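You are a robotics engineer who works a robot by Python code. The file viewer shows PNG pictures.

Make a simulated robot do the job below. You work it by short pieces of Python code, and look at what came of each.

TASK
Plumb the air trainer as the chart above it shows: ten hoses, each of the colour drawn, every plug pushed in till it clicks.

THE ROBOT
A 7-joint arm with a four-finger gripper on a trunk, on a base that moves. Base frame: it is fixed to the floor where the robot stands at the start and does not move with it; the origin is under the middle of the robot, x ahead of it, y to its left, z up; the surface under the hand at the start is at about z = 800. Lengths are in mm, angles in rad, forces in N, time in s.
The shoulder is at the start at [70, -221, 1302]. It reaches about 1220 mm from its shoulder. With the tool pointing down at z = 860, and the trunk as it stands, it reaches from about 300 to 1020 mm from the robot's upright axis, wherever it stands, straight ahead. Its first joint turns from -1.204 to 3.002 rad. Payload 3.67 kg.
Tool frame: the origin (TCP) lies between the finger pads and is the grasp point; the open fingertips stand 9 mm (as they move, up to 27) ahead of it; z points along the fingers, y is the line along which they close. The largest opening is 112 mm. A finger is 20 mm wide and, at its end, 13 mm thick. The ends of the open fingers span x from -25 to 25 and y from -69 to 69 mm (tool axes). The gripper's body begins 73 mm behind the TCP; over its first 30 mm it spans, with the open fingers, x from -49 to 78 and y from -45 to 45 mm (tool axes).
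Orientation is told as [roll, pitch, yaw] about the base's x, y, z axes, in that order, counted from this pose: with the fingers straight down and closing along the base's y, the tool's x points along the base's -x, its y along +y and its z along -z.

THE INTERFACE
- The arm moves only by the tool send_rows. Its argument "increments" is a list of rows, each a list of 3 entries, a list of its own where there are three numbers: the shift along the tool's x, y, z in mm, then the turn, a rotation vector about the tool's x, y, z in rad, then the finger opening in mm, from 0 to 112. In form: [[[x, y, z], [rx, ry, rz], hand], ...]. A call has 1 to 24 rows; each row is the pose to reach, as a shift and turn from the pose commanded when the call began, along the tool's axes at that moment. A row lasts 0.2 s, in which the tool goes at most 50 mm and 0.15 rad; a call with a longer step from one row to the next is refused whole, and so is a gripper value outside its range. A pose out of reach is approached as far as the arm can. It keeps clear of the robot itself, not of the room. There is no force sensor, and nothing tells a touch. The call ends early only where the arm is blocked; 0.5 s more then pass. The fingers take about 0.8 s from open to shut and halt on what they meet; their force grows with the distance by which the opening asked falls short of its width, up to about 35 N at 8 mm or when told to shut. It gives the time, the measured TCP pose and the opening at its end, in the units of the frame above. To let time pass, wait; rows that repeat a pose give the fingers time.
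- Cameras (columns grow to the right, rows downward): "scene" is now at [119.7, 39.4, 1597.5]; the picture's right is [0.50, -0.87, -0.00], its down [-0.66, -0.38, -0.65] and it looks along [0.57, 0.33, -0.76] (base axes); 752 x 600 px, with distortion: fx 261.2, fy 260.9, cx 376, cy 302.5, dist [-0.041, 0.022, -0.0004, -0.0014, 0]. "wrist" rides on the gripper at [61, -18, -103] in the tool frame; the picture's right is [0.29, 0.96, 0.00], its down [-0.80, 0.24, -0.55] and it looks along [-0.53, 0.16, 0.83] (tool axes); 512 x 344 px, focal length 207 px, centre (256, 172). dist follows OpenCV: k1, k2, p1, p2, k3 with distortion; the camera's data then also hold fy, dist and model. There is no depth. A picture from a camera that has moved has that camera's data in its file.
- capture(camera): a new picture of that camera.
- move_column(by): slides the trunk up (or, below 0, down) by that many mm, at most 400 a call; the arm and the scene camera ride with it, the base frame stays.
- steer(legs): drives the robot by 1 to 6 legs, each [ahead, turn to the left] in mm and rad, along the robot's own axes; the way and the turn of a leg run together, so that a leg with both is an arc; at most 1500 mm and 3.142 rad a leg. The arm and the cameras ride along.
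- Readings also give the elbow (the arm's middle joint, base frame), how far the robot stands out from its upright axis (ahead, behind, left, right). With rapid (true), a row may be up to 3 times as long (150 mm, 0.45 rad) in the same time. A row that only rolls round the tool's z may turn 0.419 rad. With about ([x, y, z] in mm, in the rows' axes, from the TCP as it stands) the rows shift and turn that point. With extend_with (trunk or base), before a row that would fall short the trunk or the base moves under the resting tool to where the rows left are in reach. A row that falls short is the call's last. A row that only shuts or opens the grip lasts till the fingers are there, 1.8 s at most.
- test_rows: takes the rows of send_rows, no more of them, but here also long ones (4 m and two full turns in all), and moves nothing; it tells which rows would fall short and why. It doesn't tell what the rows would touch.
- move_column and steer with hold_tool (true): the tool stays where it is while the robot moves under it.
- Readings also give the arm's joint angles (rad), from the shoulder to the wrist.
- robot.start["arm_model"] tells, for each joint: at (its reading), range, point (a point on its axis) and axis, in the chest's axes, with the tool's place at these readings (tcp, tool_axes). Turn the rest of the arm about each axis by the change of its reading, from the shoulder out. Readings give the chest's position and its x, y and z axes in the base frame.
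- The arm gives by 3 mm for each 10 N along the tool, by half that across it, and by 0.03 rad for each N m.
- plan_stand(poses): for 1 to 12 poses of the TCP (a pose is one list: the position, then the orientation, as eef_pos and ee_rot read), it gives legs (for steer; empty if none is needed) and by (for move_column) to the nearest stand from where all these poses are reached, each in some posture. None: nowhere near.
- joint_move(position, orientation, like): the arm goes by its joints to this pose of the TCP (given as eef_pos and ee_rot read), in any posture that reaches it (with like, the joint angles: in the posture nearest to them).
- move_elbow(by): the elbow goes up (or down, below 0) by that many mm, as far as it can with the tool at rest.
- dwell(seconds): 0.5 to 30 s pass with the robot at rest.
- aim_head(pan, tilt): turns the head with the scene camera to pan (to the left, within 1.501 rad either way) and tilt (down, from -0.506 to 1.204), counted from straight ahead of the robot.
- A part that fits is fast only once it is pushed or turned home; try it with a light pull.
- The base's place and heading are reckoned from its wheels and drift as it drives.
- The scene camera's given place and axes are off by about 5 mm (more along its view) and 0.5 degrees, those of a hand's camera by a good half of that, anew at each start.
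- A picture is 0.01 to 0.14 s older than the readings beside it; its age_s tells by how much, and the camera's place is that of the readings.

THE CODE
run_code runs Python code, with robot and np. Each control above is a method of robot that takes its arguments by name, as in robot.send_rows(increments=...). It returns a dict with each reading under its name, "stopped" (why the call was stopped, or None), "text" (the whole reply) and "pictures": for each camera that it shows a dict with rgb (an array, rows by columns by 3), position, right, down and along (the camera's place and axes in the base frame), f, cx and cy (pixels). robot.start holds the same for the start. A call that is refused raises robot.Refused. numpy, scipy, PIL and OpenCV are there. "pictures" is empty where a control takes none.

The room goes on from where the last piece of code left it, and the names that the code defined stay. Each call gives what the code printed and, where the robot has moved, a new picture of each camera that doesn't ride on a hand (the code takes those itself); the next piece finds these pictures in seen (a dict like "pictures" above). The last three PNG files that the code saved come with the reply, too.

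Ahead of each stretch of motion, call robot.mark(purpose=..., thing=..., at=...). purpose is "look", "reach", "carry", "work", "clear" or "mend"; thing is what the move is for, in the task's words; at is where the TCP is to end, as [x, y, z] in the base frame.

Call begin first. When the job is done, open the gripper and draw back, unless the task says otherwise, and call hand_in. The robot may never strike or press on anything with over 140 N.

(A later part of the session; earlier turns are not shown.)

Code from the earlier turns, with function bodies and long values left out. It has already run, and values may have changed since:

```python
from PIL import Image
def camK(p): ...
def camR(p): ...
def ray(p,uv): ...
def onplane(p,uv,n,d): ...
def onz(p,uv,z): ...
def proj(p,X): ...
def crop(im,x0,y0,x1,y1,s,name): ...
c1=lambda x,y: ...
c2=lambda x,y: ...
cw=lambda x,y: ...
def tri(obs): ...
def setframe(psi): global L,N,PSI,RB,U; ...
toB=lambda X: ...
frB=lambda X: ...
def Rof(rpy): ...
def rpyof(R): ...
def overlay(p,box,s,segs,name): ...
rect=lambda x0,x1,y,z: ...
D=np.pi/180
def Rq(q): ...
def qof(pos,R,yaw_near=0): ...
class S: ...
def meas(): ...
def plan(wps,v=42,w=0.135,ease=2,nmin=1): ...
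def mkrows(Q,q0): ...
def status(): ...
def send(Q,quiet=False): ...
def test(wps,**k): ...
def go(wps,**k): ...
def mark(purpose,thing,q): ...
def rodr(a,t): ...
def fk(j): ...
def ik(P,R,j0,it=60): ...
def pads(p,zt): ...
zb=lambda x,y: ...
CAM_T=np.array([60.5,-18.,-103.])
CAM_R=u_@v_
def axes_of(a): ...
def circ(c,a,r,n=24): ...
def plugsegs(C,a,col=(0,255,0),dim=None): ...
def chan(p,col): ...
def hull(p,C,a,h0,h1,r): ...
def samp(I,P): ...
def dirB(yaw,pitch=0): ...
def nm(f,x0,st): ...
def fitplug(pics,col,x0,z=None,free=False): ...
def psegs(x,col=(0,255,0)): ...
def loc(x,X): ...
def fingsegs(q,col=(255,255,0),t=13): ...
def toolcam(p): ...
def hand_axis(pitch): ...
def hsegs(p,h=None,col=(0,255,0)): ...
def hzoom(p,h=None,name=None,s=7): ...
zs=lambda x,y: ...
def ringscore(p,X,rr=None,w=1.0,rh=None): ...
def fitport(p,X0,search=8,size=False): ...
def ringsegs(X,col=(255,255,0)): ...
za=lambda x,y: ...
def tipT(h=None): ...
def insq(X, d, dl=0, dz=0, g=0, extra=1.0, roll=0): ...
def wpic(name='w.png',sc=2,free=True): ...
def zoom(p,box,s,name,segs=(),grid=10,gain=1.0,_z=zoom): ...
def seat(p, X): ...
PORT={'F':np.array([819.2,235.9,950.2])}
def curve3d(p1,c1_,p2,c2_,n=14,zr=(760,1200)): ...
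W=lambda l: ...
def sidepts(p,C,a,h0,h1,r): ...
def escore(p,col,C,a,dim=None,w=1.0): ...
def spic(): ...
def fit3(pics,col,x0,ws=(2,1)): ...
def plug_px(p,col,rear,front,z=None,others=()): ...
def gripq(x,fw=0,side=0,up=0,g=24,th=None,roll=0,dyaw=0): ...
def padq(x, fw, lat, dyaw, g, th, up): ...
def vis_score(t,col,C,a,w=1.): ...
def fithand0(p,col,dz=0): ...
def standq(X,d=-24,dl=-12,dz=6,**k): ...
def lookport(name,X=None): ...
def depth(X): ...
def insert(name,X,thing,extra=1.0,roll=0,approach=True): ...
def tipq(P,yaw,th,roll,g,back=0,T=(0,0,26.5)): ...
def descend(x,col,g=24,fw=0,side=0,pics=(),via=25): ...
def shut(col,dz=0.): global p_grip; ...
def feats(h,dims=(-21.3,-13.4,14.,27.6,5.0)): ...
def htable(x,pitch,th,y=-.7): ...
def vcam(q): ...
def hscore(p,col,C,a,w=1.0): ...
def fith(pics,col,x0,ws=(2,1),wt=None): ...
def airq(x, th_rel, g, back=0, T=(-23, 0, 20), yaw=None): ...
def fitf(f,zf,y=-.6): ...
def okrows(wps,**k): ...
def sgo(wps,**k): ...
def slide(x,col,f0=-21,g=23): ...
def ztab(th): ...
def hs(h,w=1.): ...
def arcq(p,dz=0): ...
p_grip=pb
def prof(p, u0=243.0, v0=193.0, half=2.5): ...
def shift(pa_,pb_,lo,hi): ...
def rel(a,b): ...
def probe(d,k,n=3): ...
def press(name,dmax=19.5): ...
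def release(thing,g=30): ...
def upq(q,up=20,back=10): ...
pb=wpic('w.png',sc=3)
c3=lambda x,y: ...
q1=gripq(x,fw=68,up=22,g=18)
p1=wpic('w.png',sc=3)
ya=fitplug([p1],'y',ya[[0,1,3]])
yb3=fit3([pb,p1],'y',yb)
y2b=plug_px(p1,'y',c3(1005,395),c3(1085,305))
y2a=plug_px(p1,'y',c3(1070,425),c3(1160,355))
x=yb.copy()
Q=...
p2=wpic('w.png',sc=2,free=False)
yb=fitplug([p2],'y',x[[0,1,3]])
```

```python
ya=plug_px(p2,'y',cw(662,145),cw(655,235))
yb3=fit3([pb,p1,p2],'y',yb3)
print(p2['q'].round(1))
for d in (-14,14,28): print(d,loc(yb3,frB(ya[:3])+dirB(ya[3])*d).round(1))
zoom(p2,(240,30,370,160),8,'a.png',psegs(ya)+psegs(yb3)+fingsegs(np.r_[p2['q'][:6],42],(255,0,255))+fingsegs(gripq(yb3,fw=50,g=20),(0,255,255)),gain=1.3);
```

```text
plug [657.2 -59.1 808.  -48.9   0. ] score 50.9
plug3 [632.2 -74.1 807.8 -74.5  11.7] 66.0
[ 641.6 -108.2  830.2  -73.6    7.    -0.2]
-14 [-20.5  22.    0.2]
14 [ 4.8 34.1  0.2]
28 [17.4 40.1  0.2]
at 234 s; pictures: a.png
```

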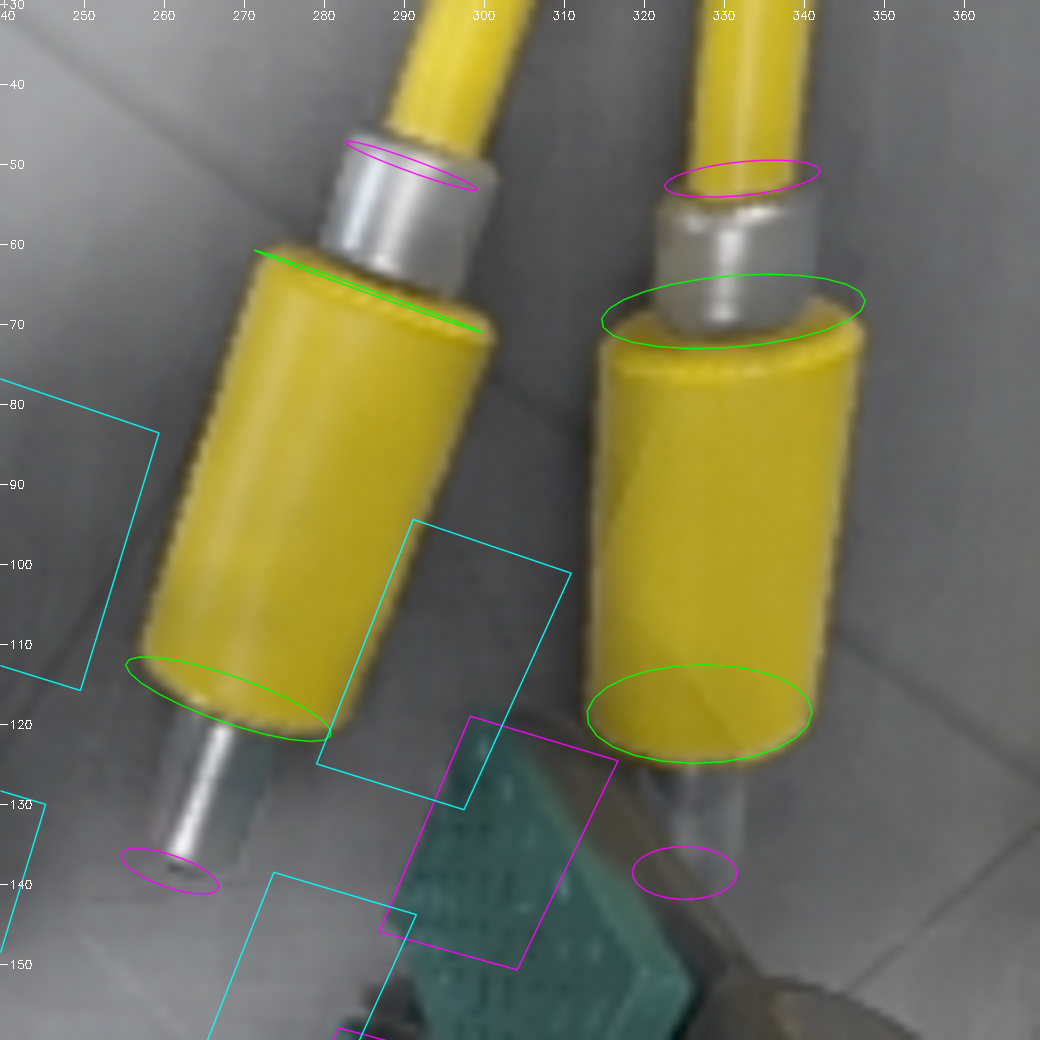

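```python
x=yb3.copy();x[2]=808;x[4]=0;x[3]=-74;x[0]+=.6
send([gripq(x,fw=63,up=.4,g=22),gripq(x,fw=61,up=.4,g=22)]+[gripq(x,fw=f,up=.4,g=22) for f in(54,44,33,22,12,5)]+[gripq(x,fw=1,up=-.5,g=22),gripq(x,fw=0,up=-.7,g=22)])
p3=wpic('w.png',sc=2,free=False);x2=fitplug([p3],'y',x[[0,1,3]]);x3=fit3([p3],'y',yb3,ws=(1,))
t=p3['R'].T@(frB(x2[:3])-p3['tcp']);print('in tool',t.round(1),'dyaw',round(x2[3]-p3['q'][3],1))
S.open=zoom(p3,(205,125,300,225),7,None,psegs(x2),gain=1.3);Image.fromarray(S.open).save('a.png')
```

```text
t 236.4 meas [624.5 -47.  829.3 -74.1   7.   -0.1] err [-0.7  0.4  0.7 -0.1 -0.  -0.1] gap 22.4 J [ 2.09 -0.17 -0.03  2.05 -0.23 -0.05  1.92] elb [ 548.    6. 1527.] 
plug [631.4 -70.3 808.  -71.6   0. ] score 51.2
plug3 [634.3 -76.4 801.1 -72.7  13. ] 60.1
in tool [-21.6   0.6  24. ] dyaw 2.5
at 237 s; pictures: scene, w.png, a.png
```

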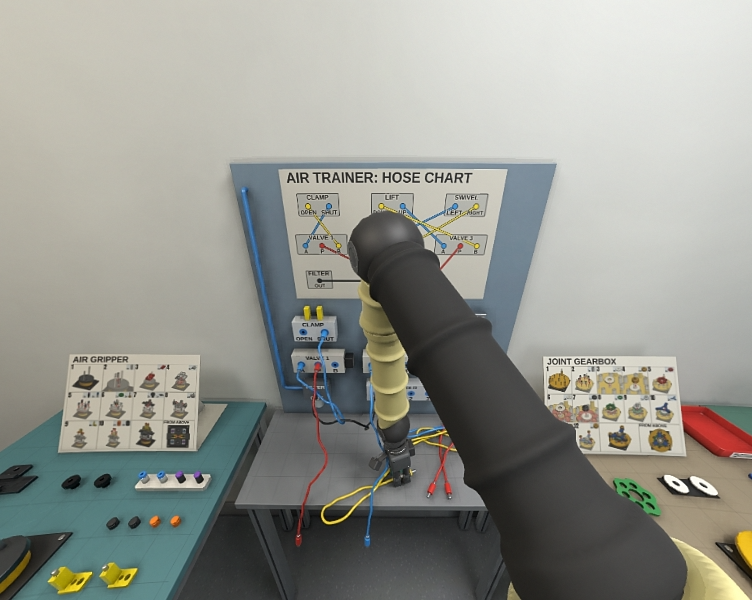

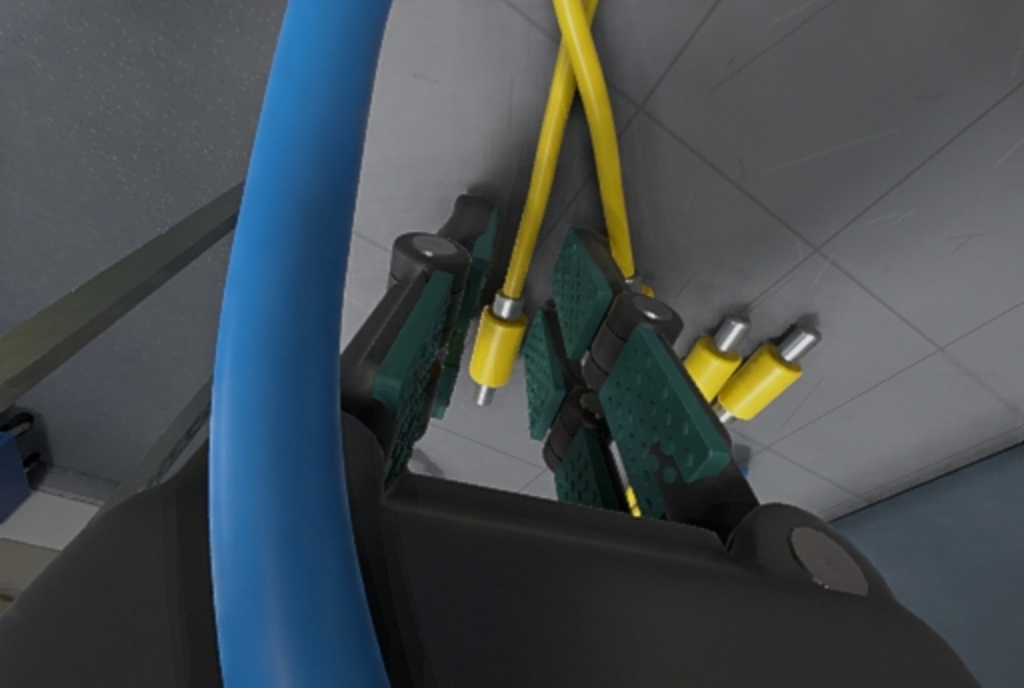

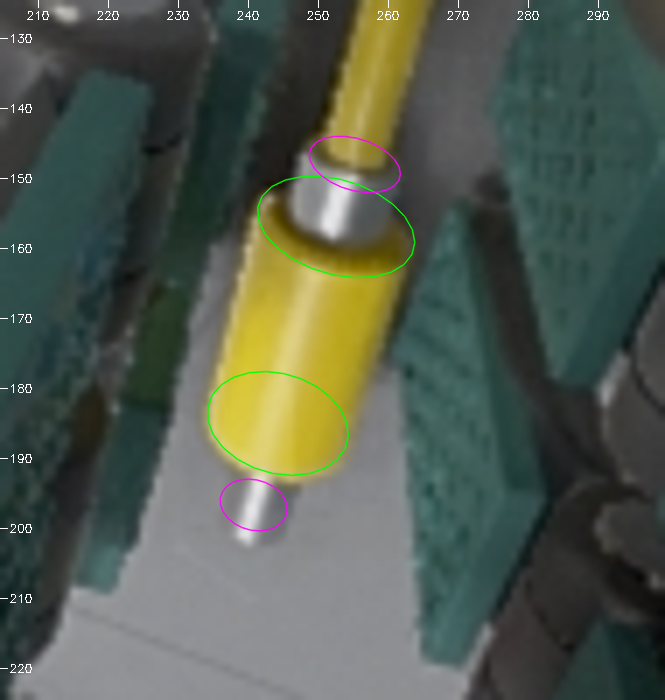

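```python
yb=x2.copy()
# ferrule of the far plug is seen beside the finger
fr=toB(onz(p3,cw(636,283),809));h=toB(onz(p3,cw(612,190),809));print(fr.round(1),h.round(1))
d=fr-h;yw=np.arctan2(d[1],d[0])/D;print(yw)
ya=np.array([fr[0]+20*np.cos(-48*D),fr[1]+20*np.sin(-48*D),808,-48,0]);print(ya.round(1),loc(yb,frB(ya[:3])).round(1))
mark('reach','yellow hose plug',gripq(ya))
q=np.r_[S.q,22]
sgo([q+[0,0,3,0,0,0,6],q+[2,2,17,3,0,0,4],gripq(ya,up=20,g=22)],v=25,ease=1)
p4=wpic('w.png',sc=2)
ya=fitplug([p4],'y',ya[[0,1,3]]);yb=fitplug([p4],'y',yb[[0,1,3]])
```

```text
[654.9 -22.7 809. ] [628.8  -4.4 809. ]
-35.12029391281616
[668.3 -37.6 808.  -48.    0. ] [-19.4  45.3   0. ]
t 238.0 meas [648.5 -17.7 848.3 -47.8   6.8  -0.1] err [-1.2 -0.8 -1.   0.2 -0.2 -0.1] gap 22.4 J [ 2.13 -0.18  0.01  2.02 -0.42 -0.07  1.67] elb [ 540.    5. 1539.] 
plug [669.6 -36.9 808.  -41.5   0. ] score 71.0
plug [631.6 -71.5 808.  -74.6   0. ] score 45.9
at 239 s; pictures: scene, w.png
```

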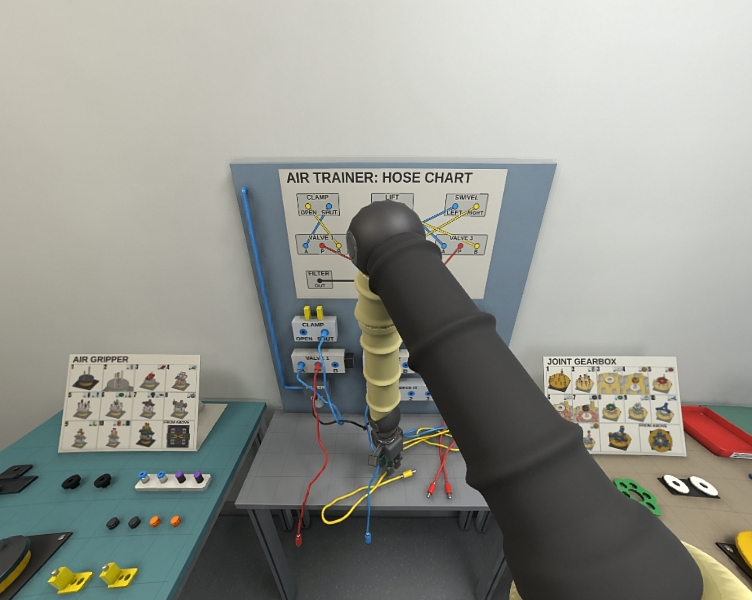

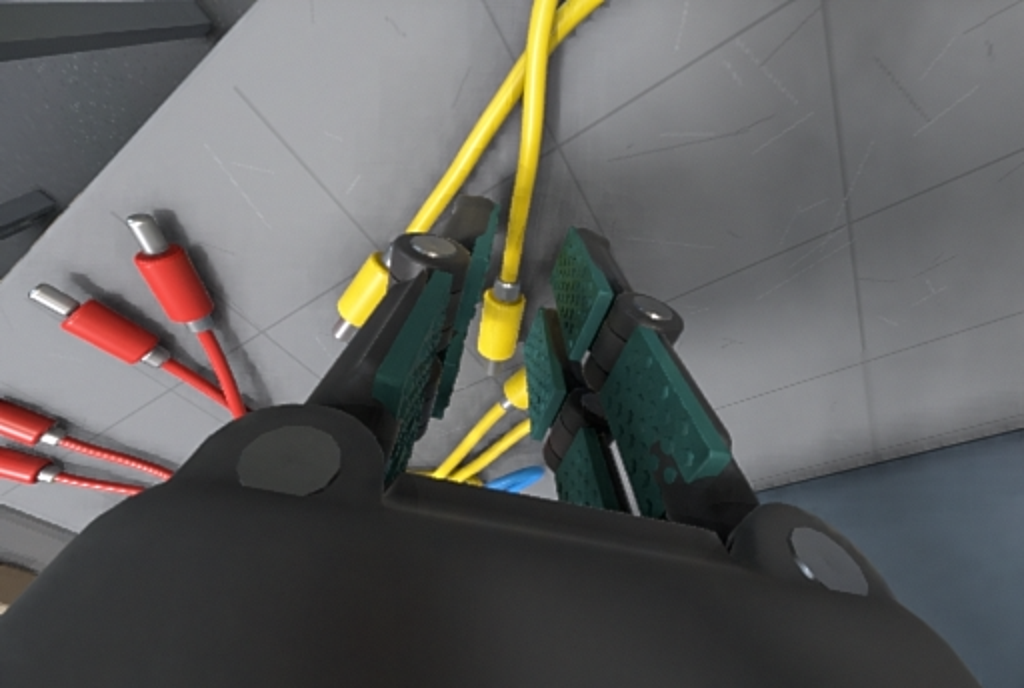

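```python
x2,t=descend(ya,'y',g=24,pics=[p4],via=12)
ps=spic();zoom(ps,(330,360,440,550),6,'s.png',gain=1.3);
```

```text
t 240.2 meas [648.1 -18.7 834.5 -41.4   6.9  -0.6] err [-0.7 -0.2  5.9  0.1 -0.1 -0.6] gap 23.3 J [ 2.1  -0.18 -0.    2.01 -0.47 -0.04  1.61] elb [ 546.   12. 1525.] 
plug [669.7 -36.9 808.  -41.3   0. ] score 67.0
plug3 [672.5 -39.  804.3 -41.2   6.9] 74.1
in tool [-25.4   0.8  29.9] dyaw 0.1
at 242 s; pictures: scene, a.png, s.png
```

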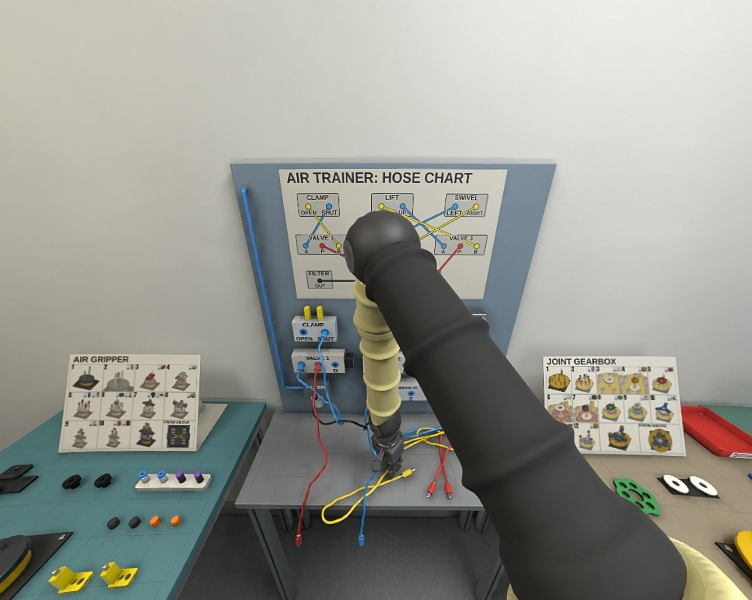

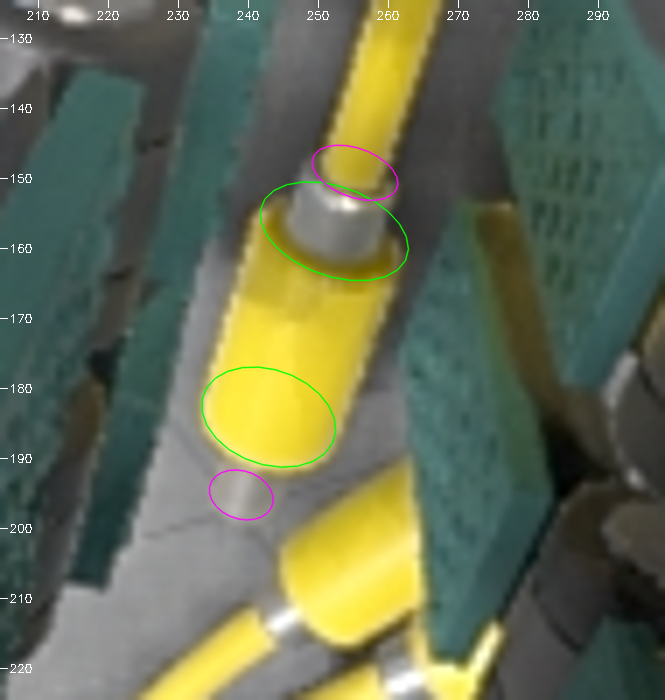

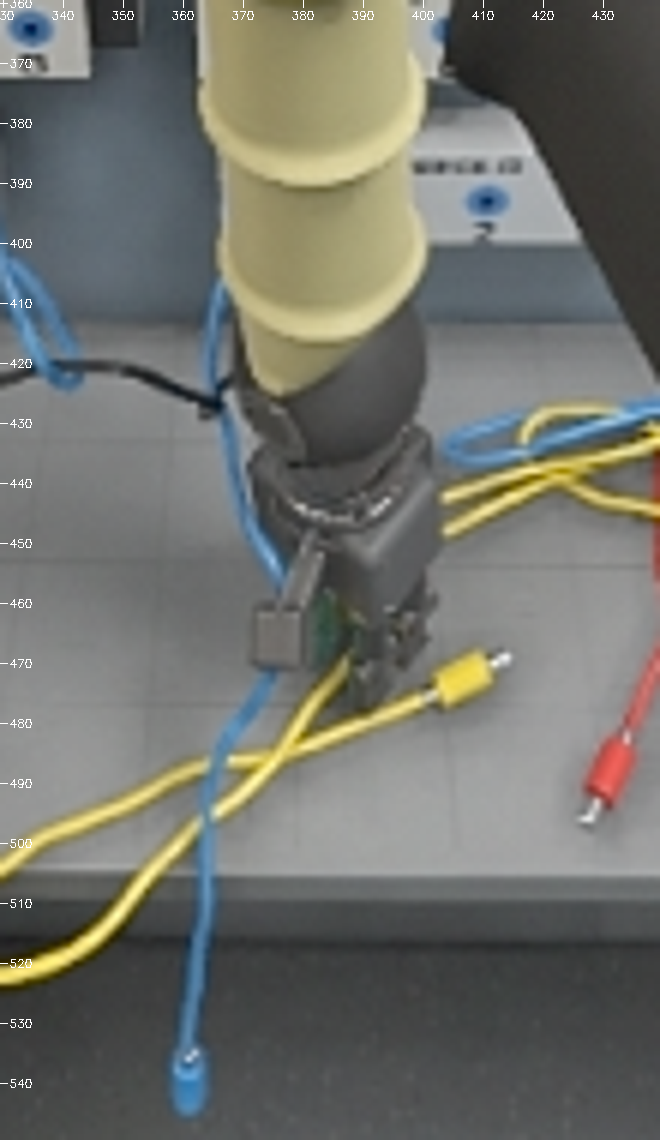

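```python
r=robot.capture(camera='wrist');print([k for k in r.keys()]);print(r['text'][:900])
p5=wpic('w.png',sc=2,free=False);print(p5['raw'][0],toB(p5['raw'][0]-p5['raw'][1]@CAM_R.T@CAM_T))
zoom(p5,(190,70,330,230),7,'a.png',fingsegs(np.r_[p5['q'][:6],23.3],(255,0,255)),gain=1.5);
```

```text
['stopped', 'text', 'taken', 'pictures']
taken
[553.7 177.9 929.9] [647.111 -17.807 834.889]
at 242 s; pictures: w.png, a.png
```

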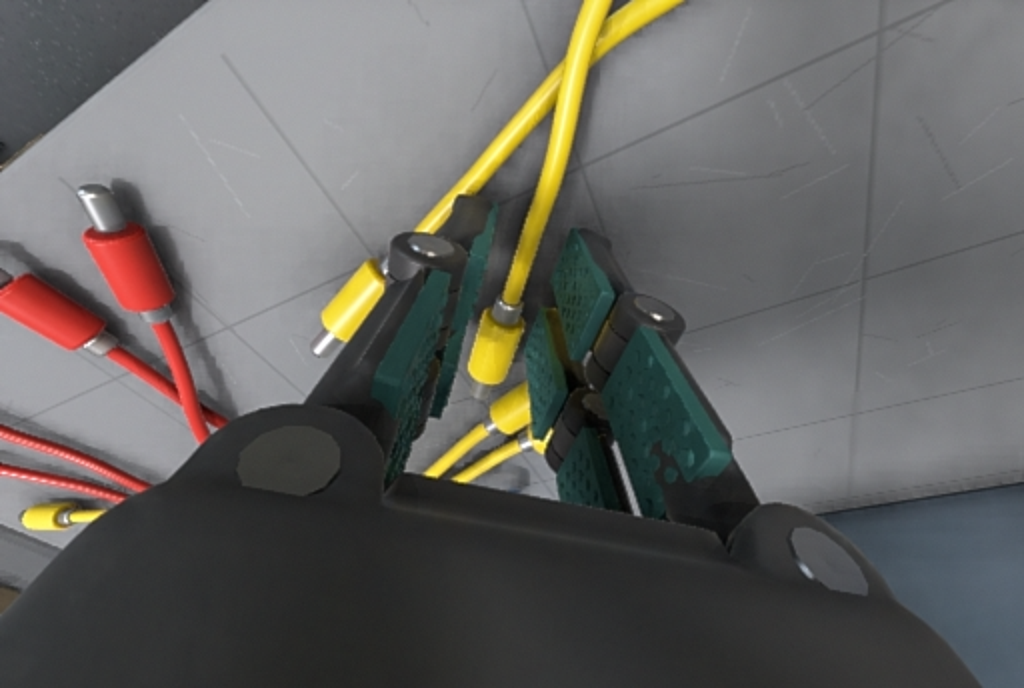

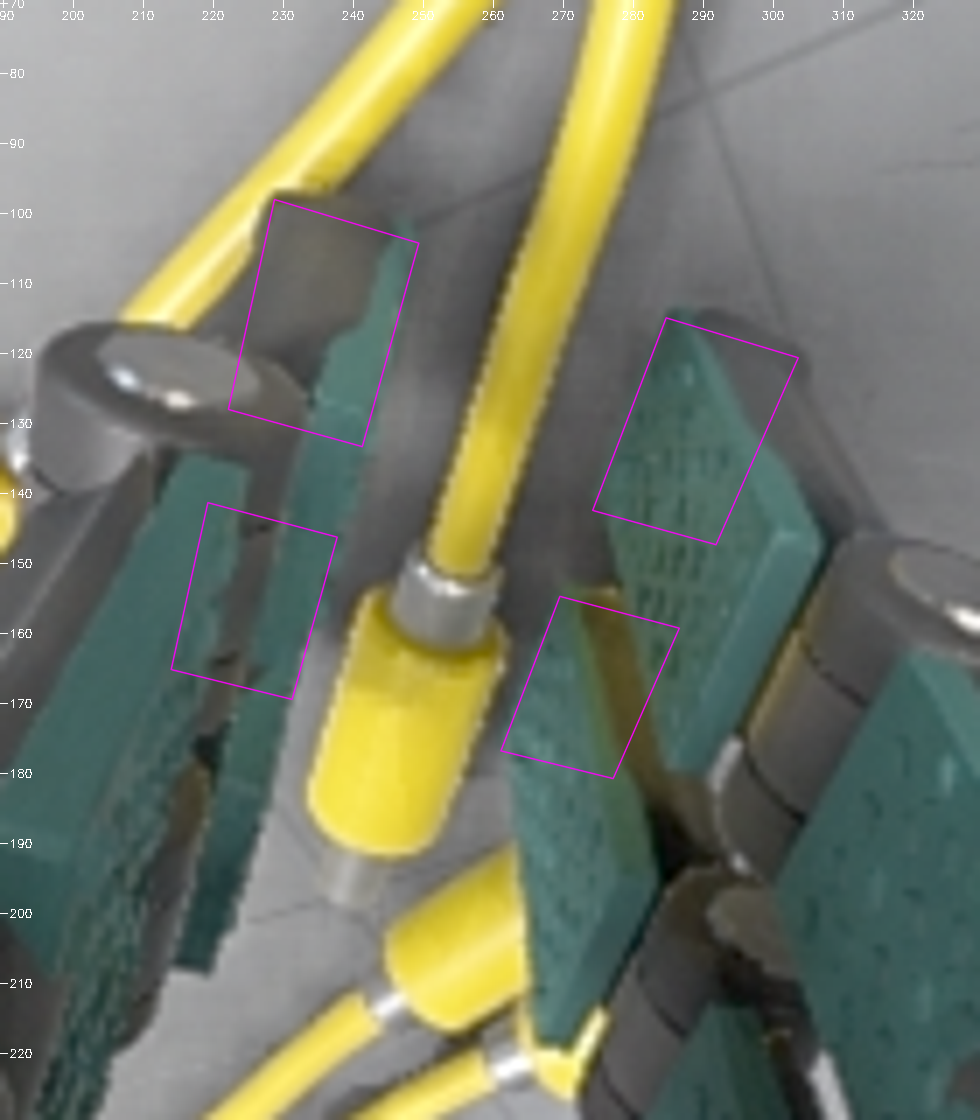

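```python
x=x2.copy()
send([gripq(x,up=7,g=22,fw=.5),gripq(x,up=7,g=18,fw=.5),gripq(x,up=3,g=18,fw=.5),gripq(x,up=-.5,g=18,fw=.5)])
p6=wpic('w.png',sc=2,free=False);x2=fitplug([p6],'y',x[[0,1,3]]);t=p6['R'].T@(frB(x2[:3])-p6['tcp']);print('in tool',t.round(1),'dyaw',round(x2[3]-p6['q'][3],1))
S.open=zoom(p6,(205,125,300,225),7,None,psegs(x2),gain=1.3);Image.fromarray(S.open).save('a.png')
```

```text
t 243.1 meas [649.3 -19.6 832.  -41.4   6.9  -0.1] err [ 0.1 -0.7  3.2 -0.1 -0.1 -0.1] gap 18.5 J [ 2.09 -0.18 -0.01  2.01 -0.47 -0.02  1.6 ] elb [ 546.   15. 1524.] 
plug [670.3 -38.  808.  -41.3   0. ] score 52.5
in tool [-25.2  -0.2  27.1] dyaw -0.0
at 243 s; pictures: scene, w.png, a.png
```

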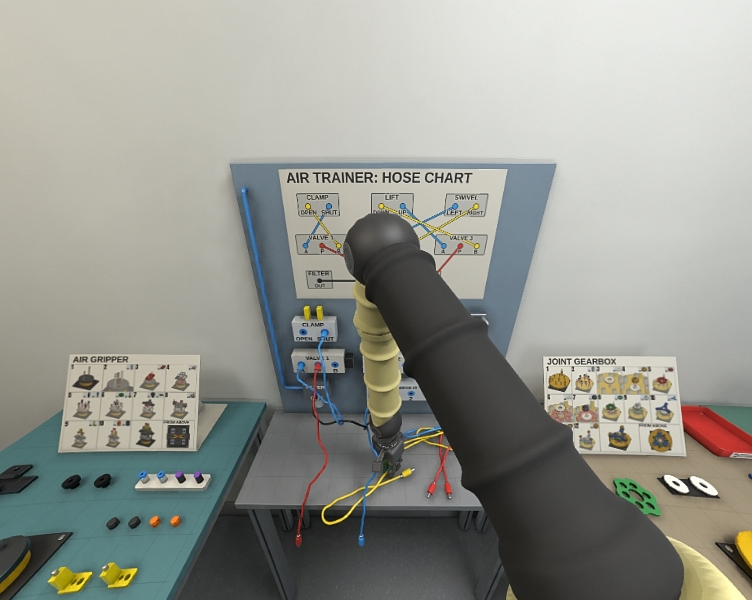

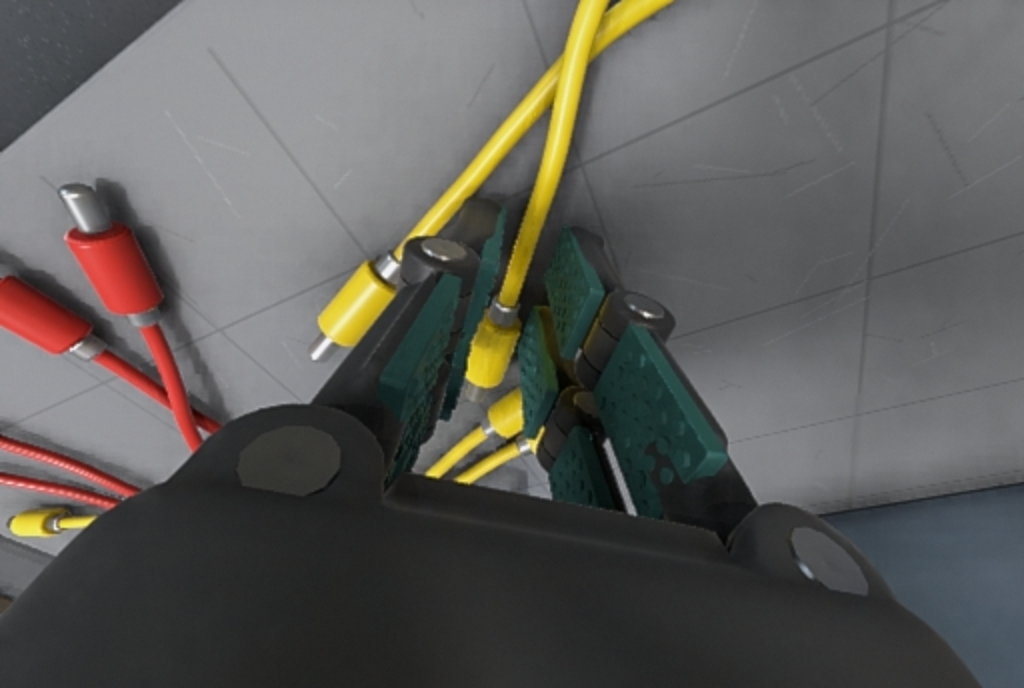

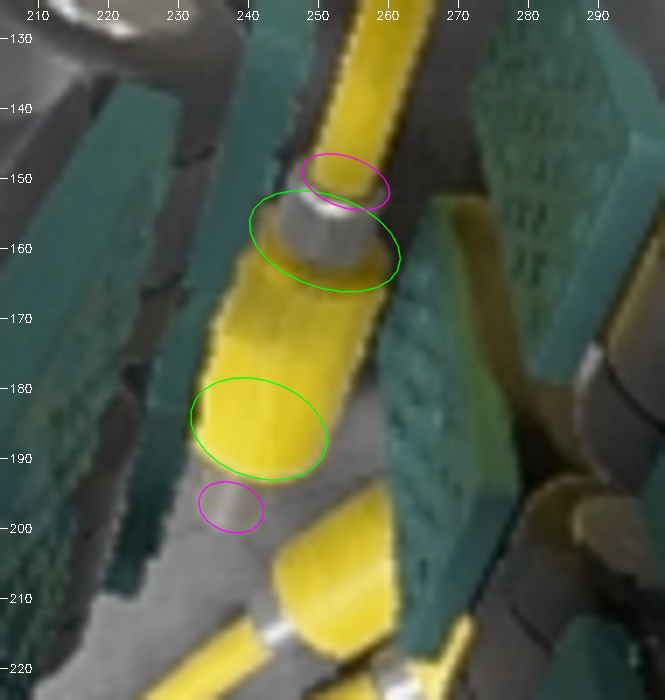

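```python
am=robot.start['arm_model'];print(am if not isinstance(am,dict) else {k:(v if k!='joints' else [(j['range']) for j in v]) for k,v in am.items()})
for nm_,xx in (('y2b',y2b),('y2a',y2a),('yb',yb)):
    print(nm_,[ (p6['R'].T@(frB(xx[:3])+dirB(xx[3])*d-p6['tcp'])).round(1) for d in(-14,14,28)])
zoom(p6,(200,130,320,250),8,'a.png',psegs(y2b)+psegs(y2a,(0,255,255))+fingsegs(np.r_[p6['q'][:6],18.5],(255,0,255)),gain=1.5);
```

```text
{'at': [2.37033, 0.09704, 0.26756, 2.06717, -0.67335, -0.41539, 0.75887], 'range': [[-1.15192, 2.96706], [-0.40143, 2.56563], [-2.56563, 2.56563], [0.03491, 2.51327], [-2.86234, 2.86234], [-2.00713, 2.00713], [-3.00197, 3.00197]], 'point': [[69.8, -135.8, 0.1], [69.8, -221.1, 0.2], [178.0, -236.2, 111.5], [456.4, -261.8, 347.4], [536.1, -217.8, 218.5], [631.9, -127.3, -80.1], [632.0, -127.3, -135.1]], 'axis': [[0.0, -1.0, 0.0003], [0.7172, -0.0002, -0.6969], [0.6936, -0.0968, 0.7138], [-0.1244, 0.96, 0.251], [0.2935, 0.2773, -0.9149], [0.6883, -0.7254, 0.001], [0.0009, -0.0005, -1.0]], 'slides': [False, False, False, False, False, False, False], 'tcp': [632.1, -127.4, -301.6], 'tool_axes': [[-1.0, -0.0002, -0.0009], [-0.0002, 1.0, -0.0005], [0.0009, -0.0005, -1.0]]}
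y2b [array([-65. ,  14.3,  31.9]), array([-40.8,  28. ,  28.9]), array([-28.7,  34.8,  27.5])]
y2a [array([-73.7,  33.3,  32.9]), array([-51.1,  49.5,  30.1]), array([-39.7,  57.6,  28.7])]
yb [array([ -6.7, -43.3,  25. ]), array([-29.9, -58.7,  27.8]), array([-41.5, -66.4,  29.2])]
at 243 s; pictures: a.png
```

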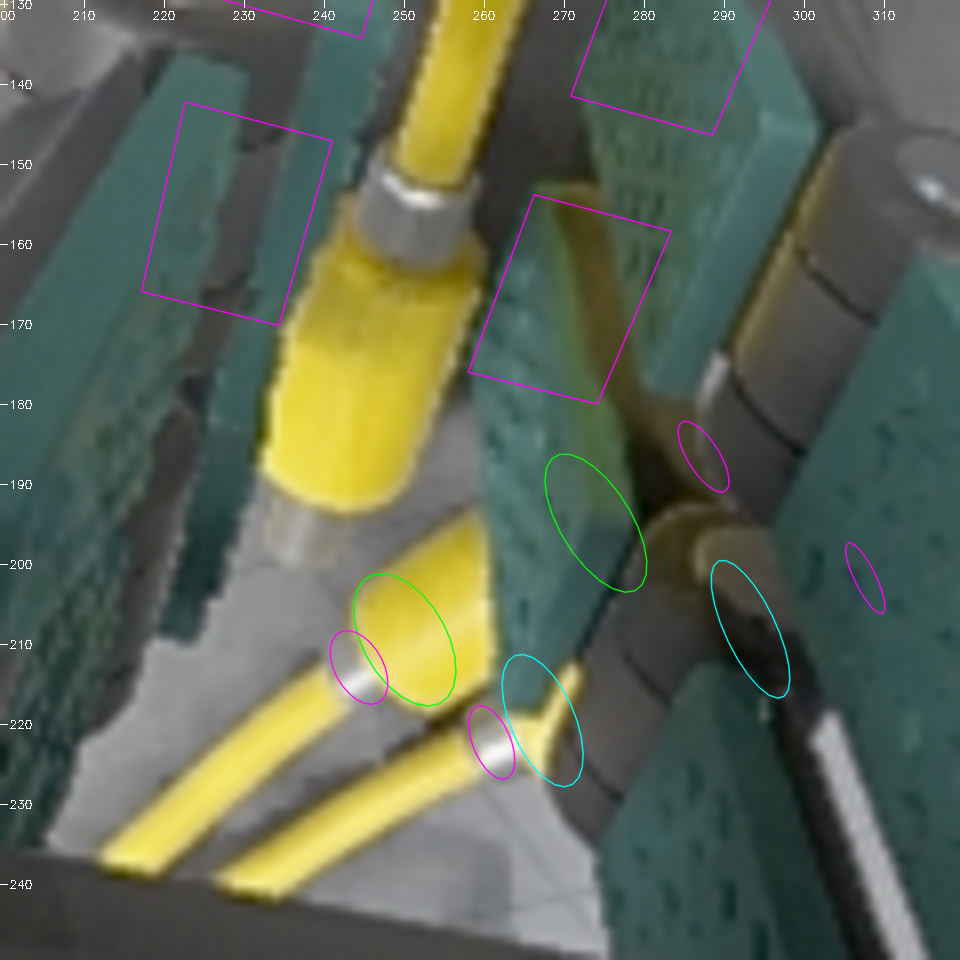

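```python
x=x2.copy()
send([gripq(x,up=1,g=18,fw=.5,th=11.5),gripq(x,up=-.5,g=18,fw=.5,th=11.5)])
m=meas()
if (m-S.q)[2]<1.8:
    mark('reach','yellow hose plug',S.q)
    shut('y')
    zoom(p_grip,(220,140,280,215),11,'a.png',gain=1.2)
```

```text
t 244.0 meas [649.  -20.2 832.1 -41.3  11.1  -0.2] err [ 0.3 -1.2  1.6 -0.1 -0.4 -0.2] gap 18.5 J [ 2.09 -0.3  -0.05  2.03 -0.42  0.02  1.64] elb [ 521.   64. 1517.] 
t 244.9 meas [647.6 -18.6 832.2 -41.4  11.6   0.2] err [-1.   0.3  1.7 -0.2  0.1  0.2] gap 15.0 J [ 2.09 -0.31 -0.06  2.04 -0.42  0.03  1.64] elb [ 519.   70. 1516.] 
in hand [-21.   -1.1  27.8  11.7] 51.1
at 245 s; pictures: scene, a.png
```

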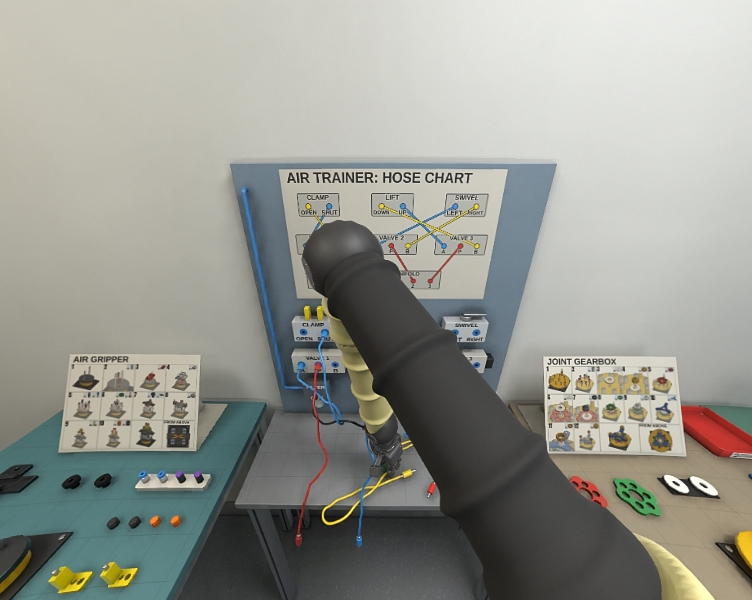

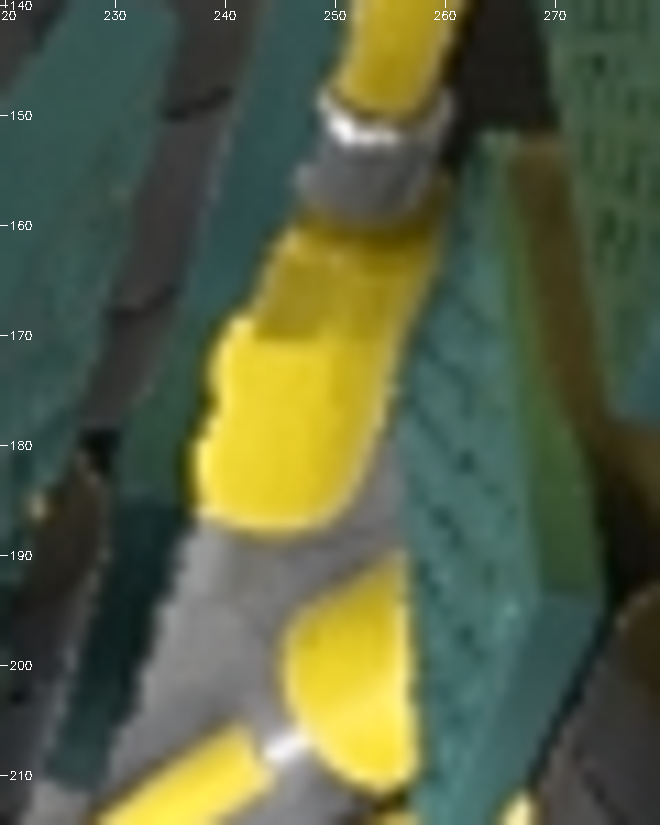

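```python
mark('mend','yellow hose plug',gripq(x))
xn=x.copy();xn[3]-=7
send([gripq(xn,up=2,g=0,fw=.5,th=11.5),gripq(xn,up=2,g=19,fw=.5,th=11.5),gripq(xn,up=1,g=19,fw=.5,th=7),gripq(xn,up=-.7,g=19,fw=.5,th=7)])
p6=wpic('w.png',sc=2,free=False);x2=fitplug([p6],'y',xn[[0,1,3]]);t=p6['R'].T@(frB(x2[:3])-p6['tcp']);print('in tool',t.round(1),'dyaw',round(x2[3]-p6['q'][3],1))
S.open=zoom(p6,(205,125,300,225),7,None,psegs(x2),gain=1.3);Image.fromarray(S.open).save('a.png')
```

```text
t 246.1 meas [652.2 -19.3 829.5 -48.1   6.6   0.1] err [ 0.  -1.7  0.9  0.2 -0.4  0.1] gap 19.3 J [ 2.09 -0.18 -0.    2.   -0.39 -0.05  1.65] elb [ 544.   14. 1526.] 
plug [668.9 -39.  808.  -44.6   0. ] score 58.5
in tool [-23.9  -1.2  24.9] dyaw 3.4
at 247 s; pictures: scene, w.png, a.png
```

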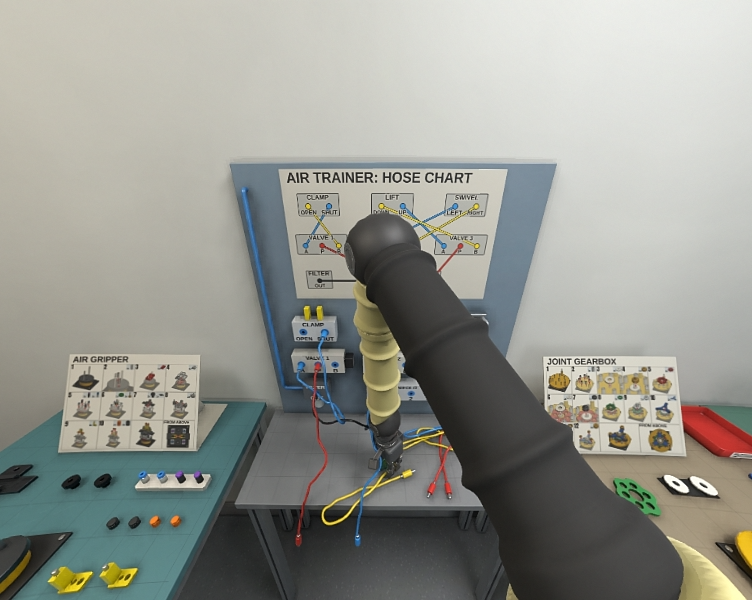

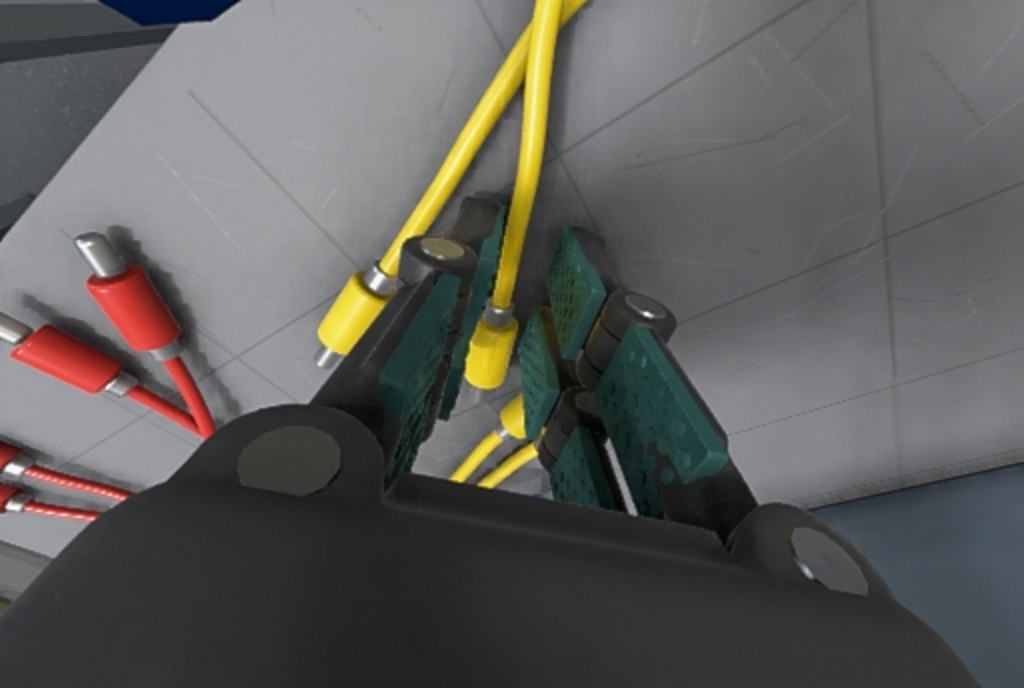

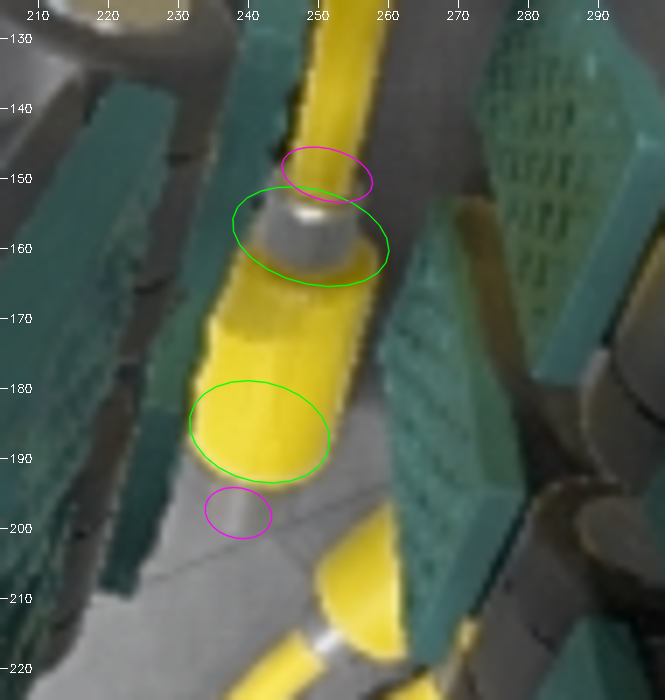

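```python
mark('reach','yellow hose plug',S.q)
shut('y')
zoom(p_grip,(220,140,280,215),11,'a.png',gain=1.2);
```

```text
t 248.4 meas [651.1 -17.5 829.1 -48.2   6.9  -0.1] err [-1.1  0.1  0.5  0.1 -0.1 -0.1] gap 15.8 J [ 2.09 -0.18 -0.    2.   -0.39 -0.05  1.65] elb [ 545.   11. 1524.] 
in hand [-22.9  -1.1  24.2   6.8] 58.0
at 249 s; pictures: scene, a.png
```

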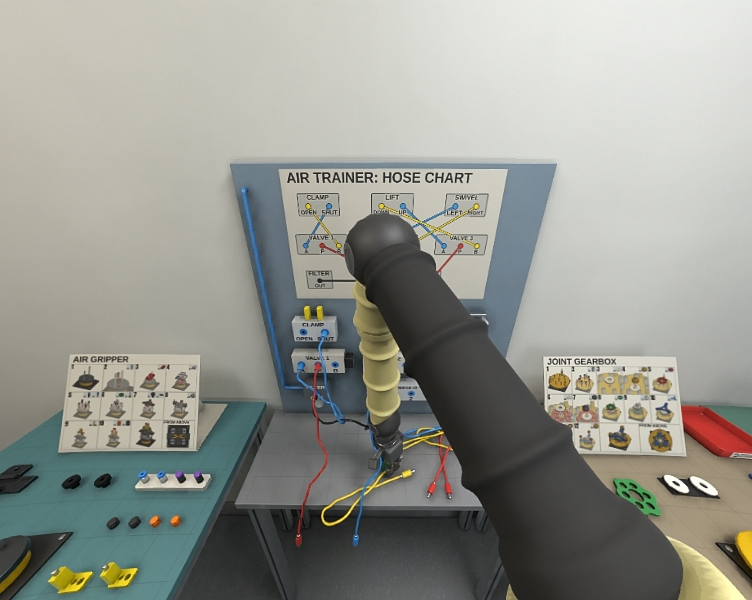

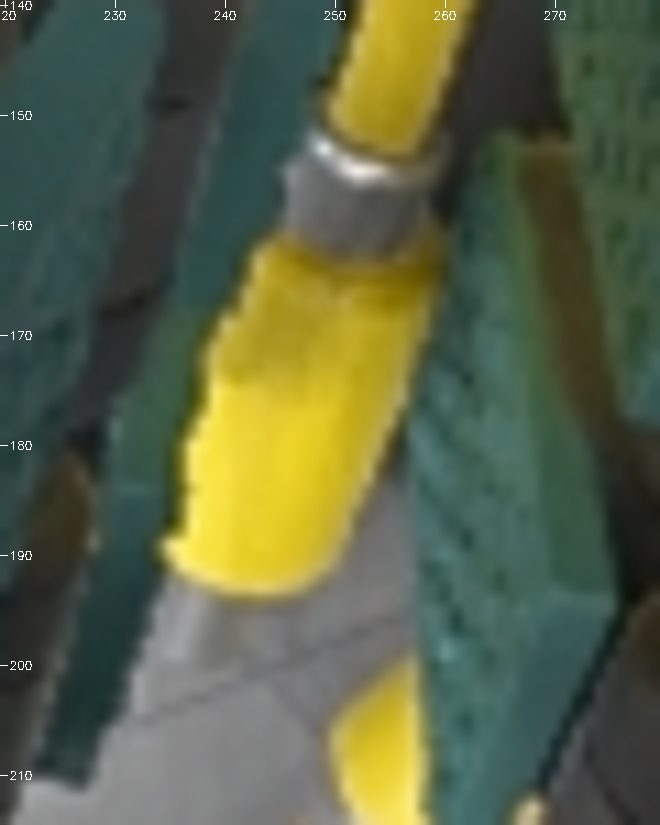

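```python
fitf([154.6,163.6,167.2,193.8,201],ztab(p_grip['q'][4]))
X=PORT['1B'];qs=standq(X,roll=30);print(qs.round(1))
mark('carry','yellow hose plug to valve 1 B',qs)
sgo([(657,-27,850,-48,7,0,0),(688,-80,900,-42,7,0,0),(700,-105,1010,-25,7,0,0),(690,-50,1125,-8,7,5,0),(700,60,1135,0,8,22,0),qs+[-12,-8,8,0,0,0,0],qs])
p,X2,X3=lookport('1B')
```

```text
hand [-23.5  -0.6  24.2   6.4] [-0.  -0.2  0.2 -0.2  0.1] tip [-51.3  -0.6  27.3]
[ 741.2  137.3 1099.2    0.3    7.4   30.     0. ]
t 252.0 meas [ 740.9  138.8 1099.3    0.3    7.5   29.8] err [-0.3  1.4  0.1 -0.   0.  -0.2] gap 15.8 J [ 2.31  0.43  0.53  1.93 -0.72 -0.3   0.95] elb [ 540. -294. 1603.] 
1B prior [ 819.6  159.3 1075.2] on face [ 819.6  160.5 1075.3] on row [ 819.7  160.6 1075.2] score 83
hand shift [ 0.3 -0.6  1.2] 27
at 253 s; pictures: scene, w.png, a.png
```

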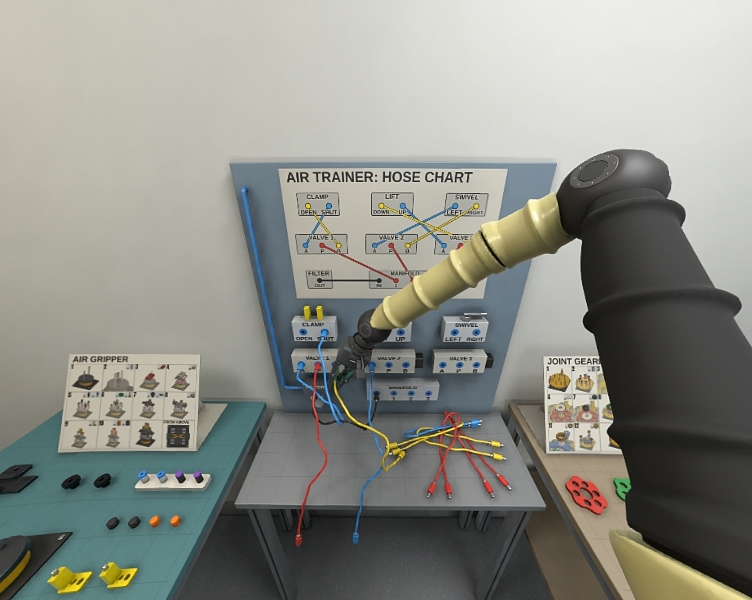

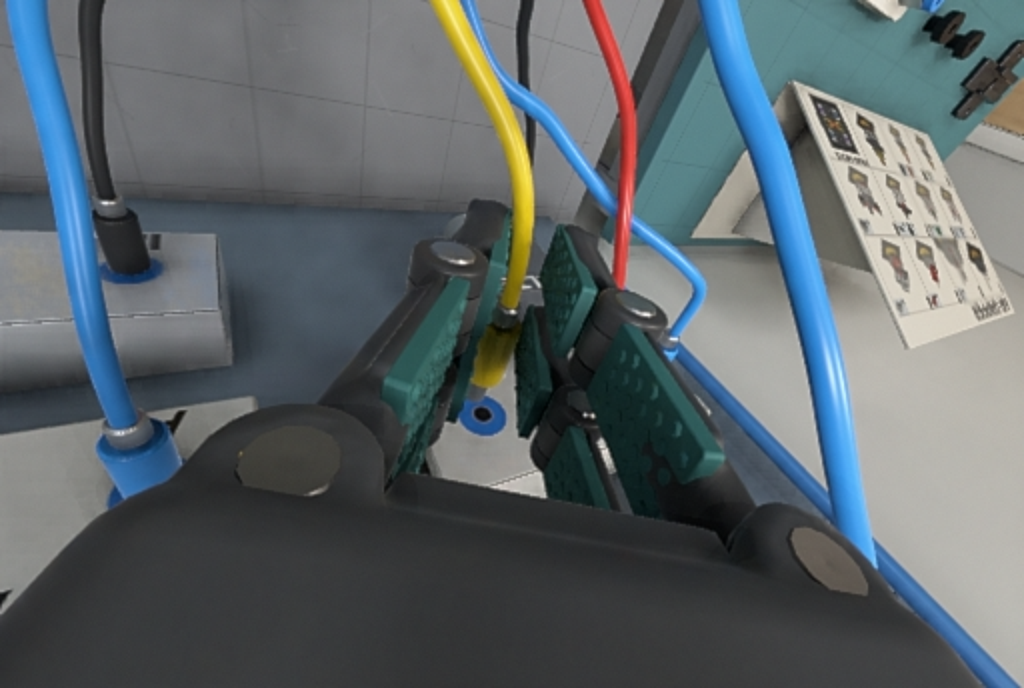

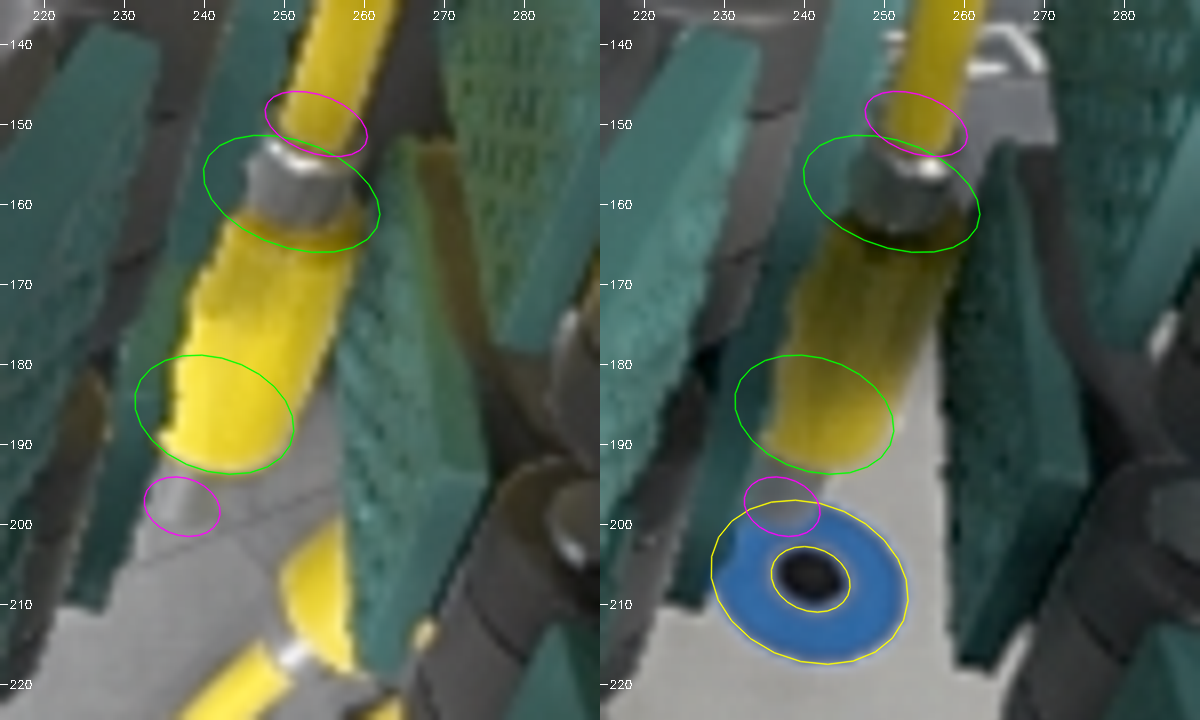

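```python
ok=insert('1B',np.array([819.6,160.2,1075.3]),'yellow hose plug into valve 1 B',roll=30)
ps=spic();zoom(ps,(290,320,440,550),5,'s.png',gain=1.2);
```

```text
entry: tip at [ 3.7 -0.6 -0.5]
pressed: tip at [12.5  0.7  0.2] seat 13.6 gap px 5.0 tilt err -0.4
pulled to 10.6 : tip at [13.7  0.8  1.6] moved px 0.4 in hand px -0.1
HOLDS port est [ 820.2  160.9 1076.2]
at 258 s; pictures: scene, a.png, s.png
```

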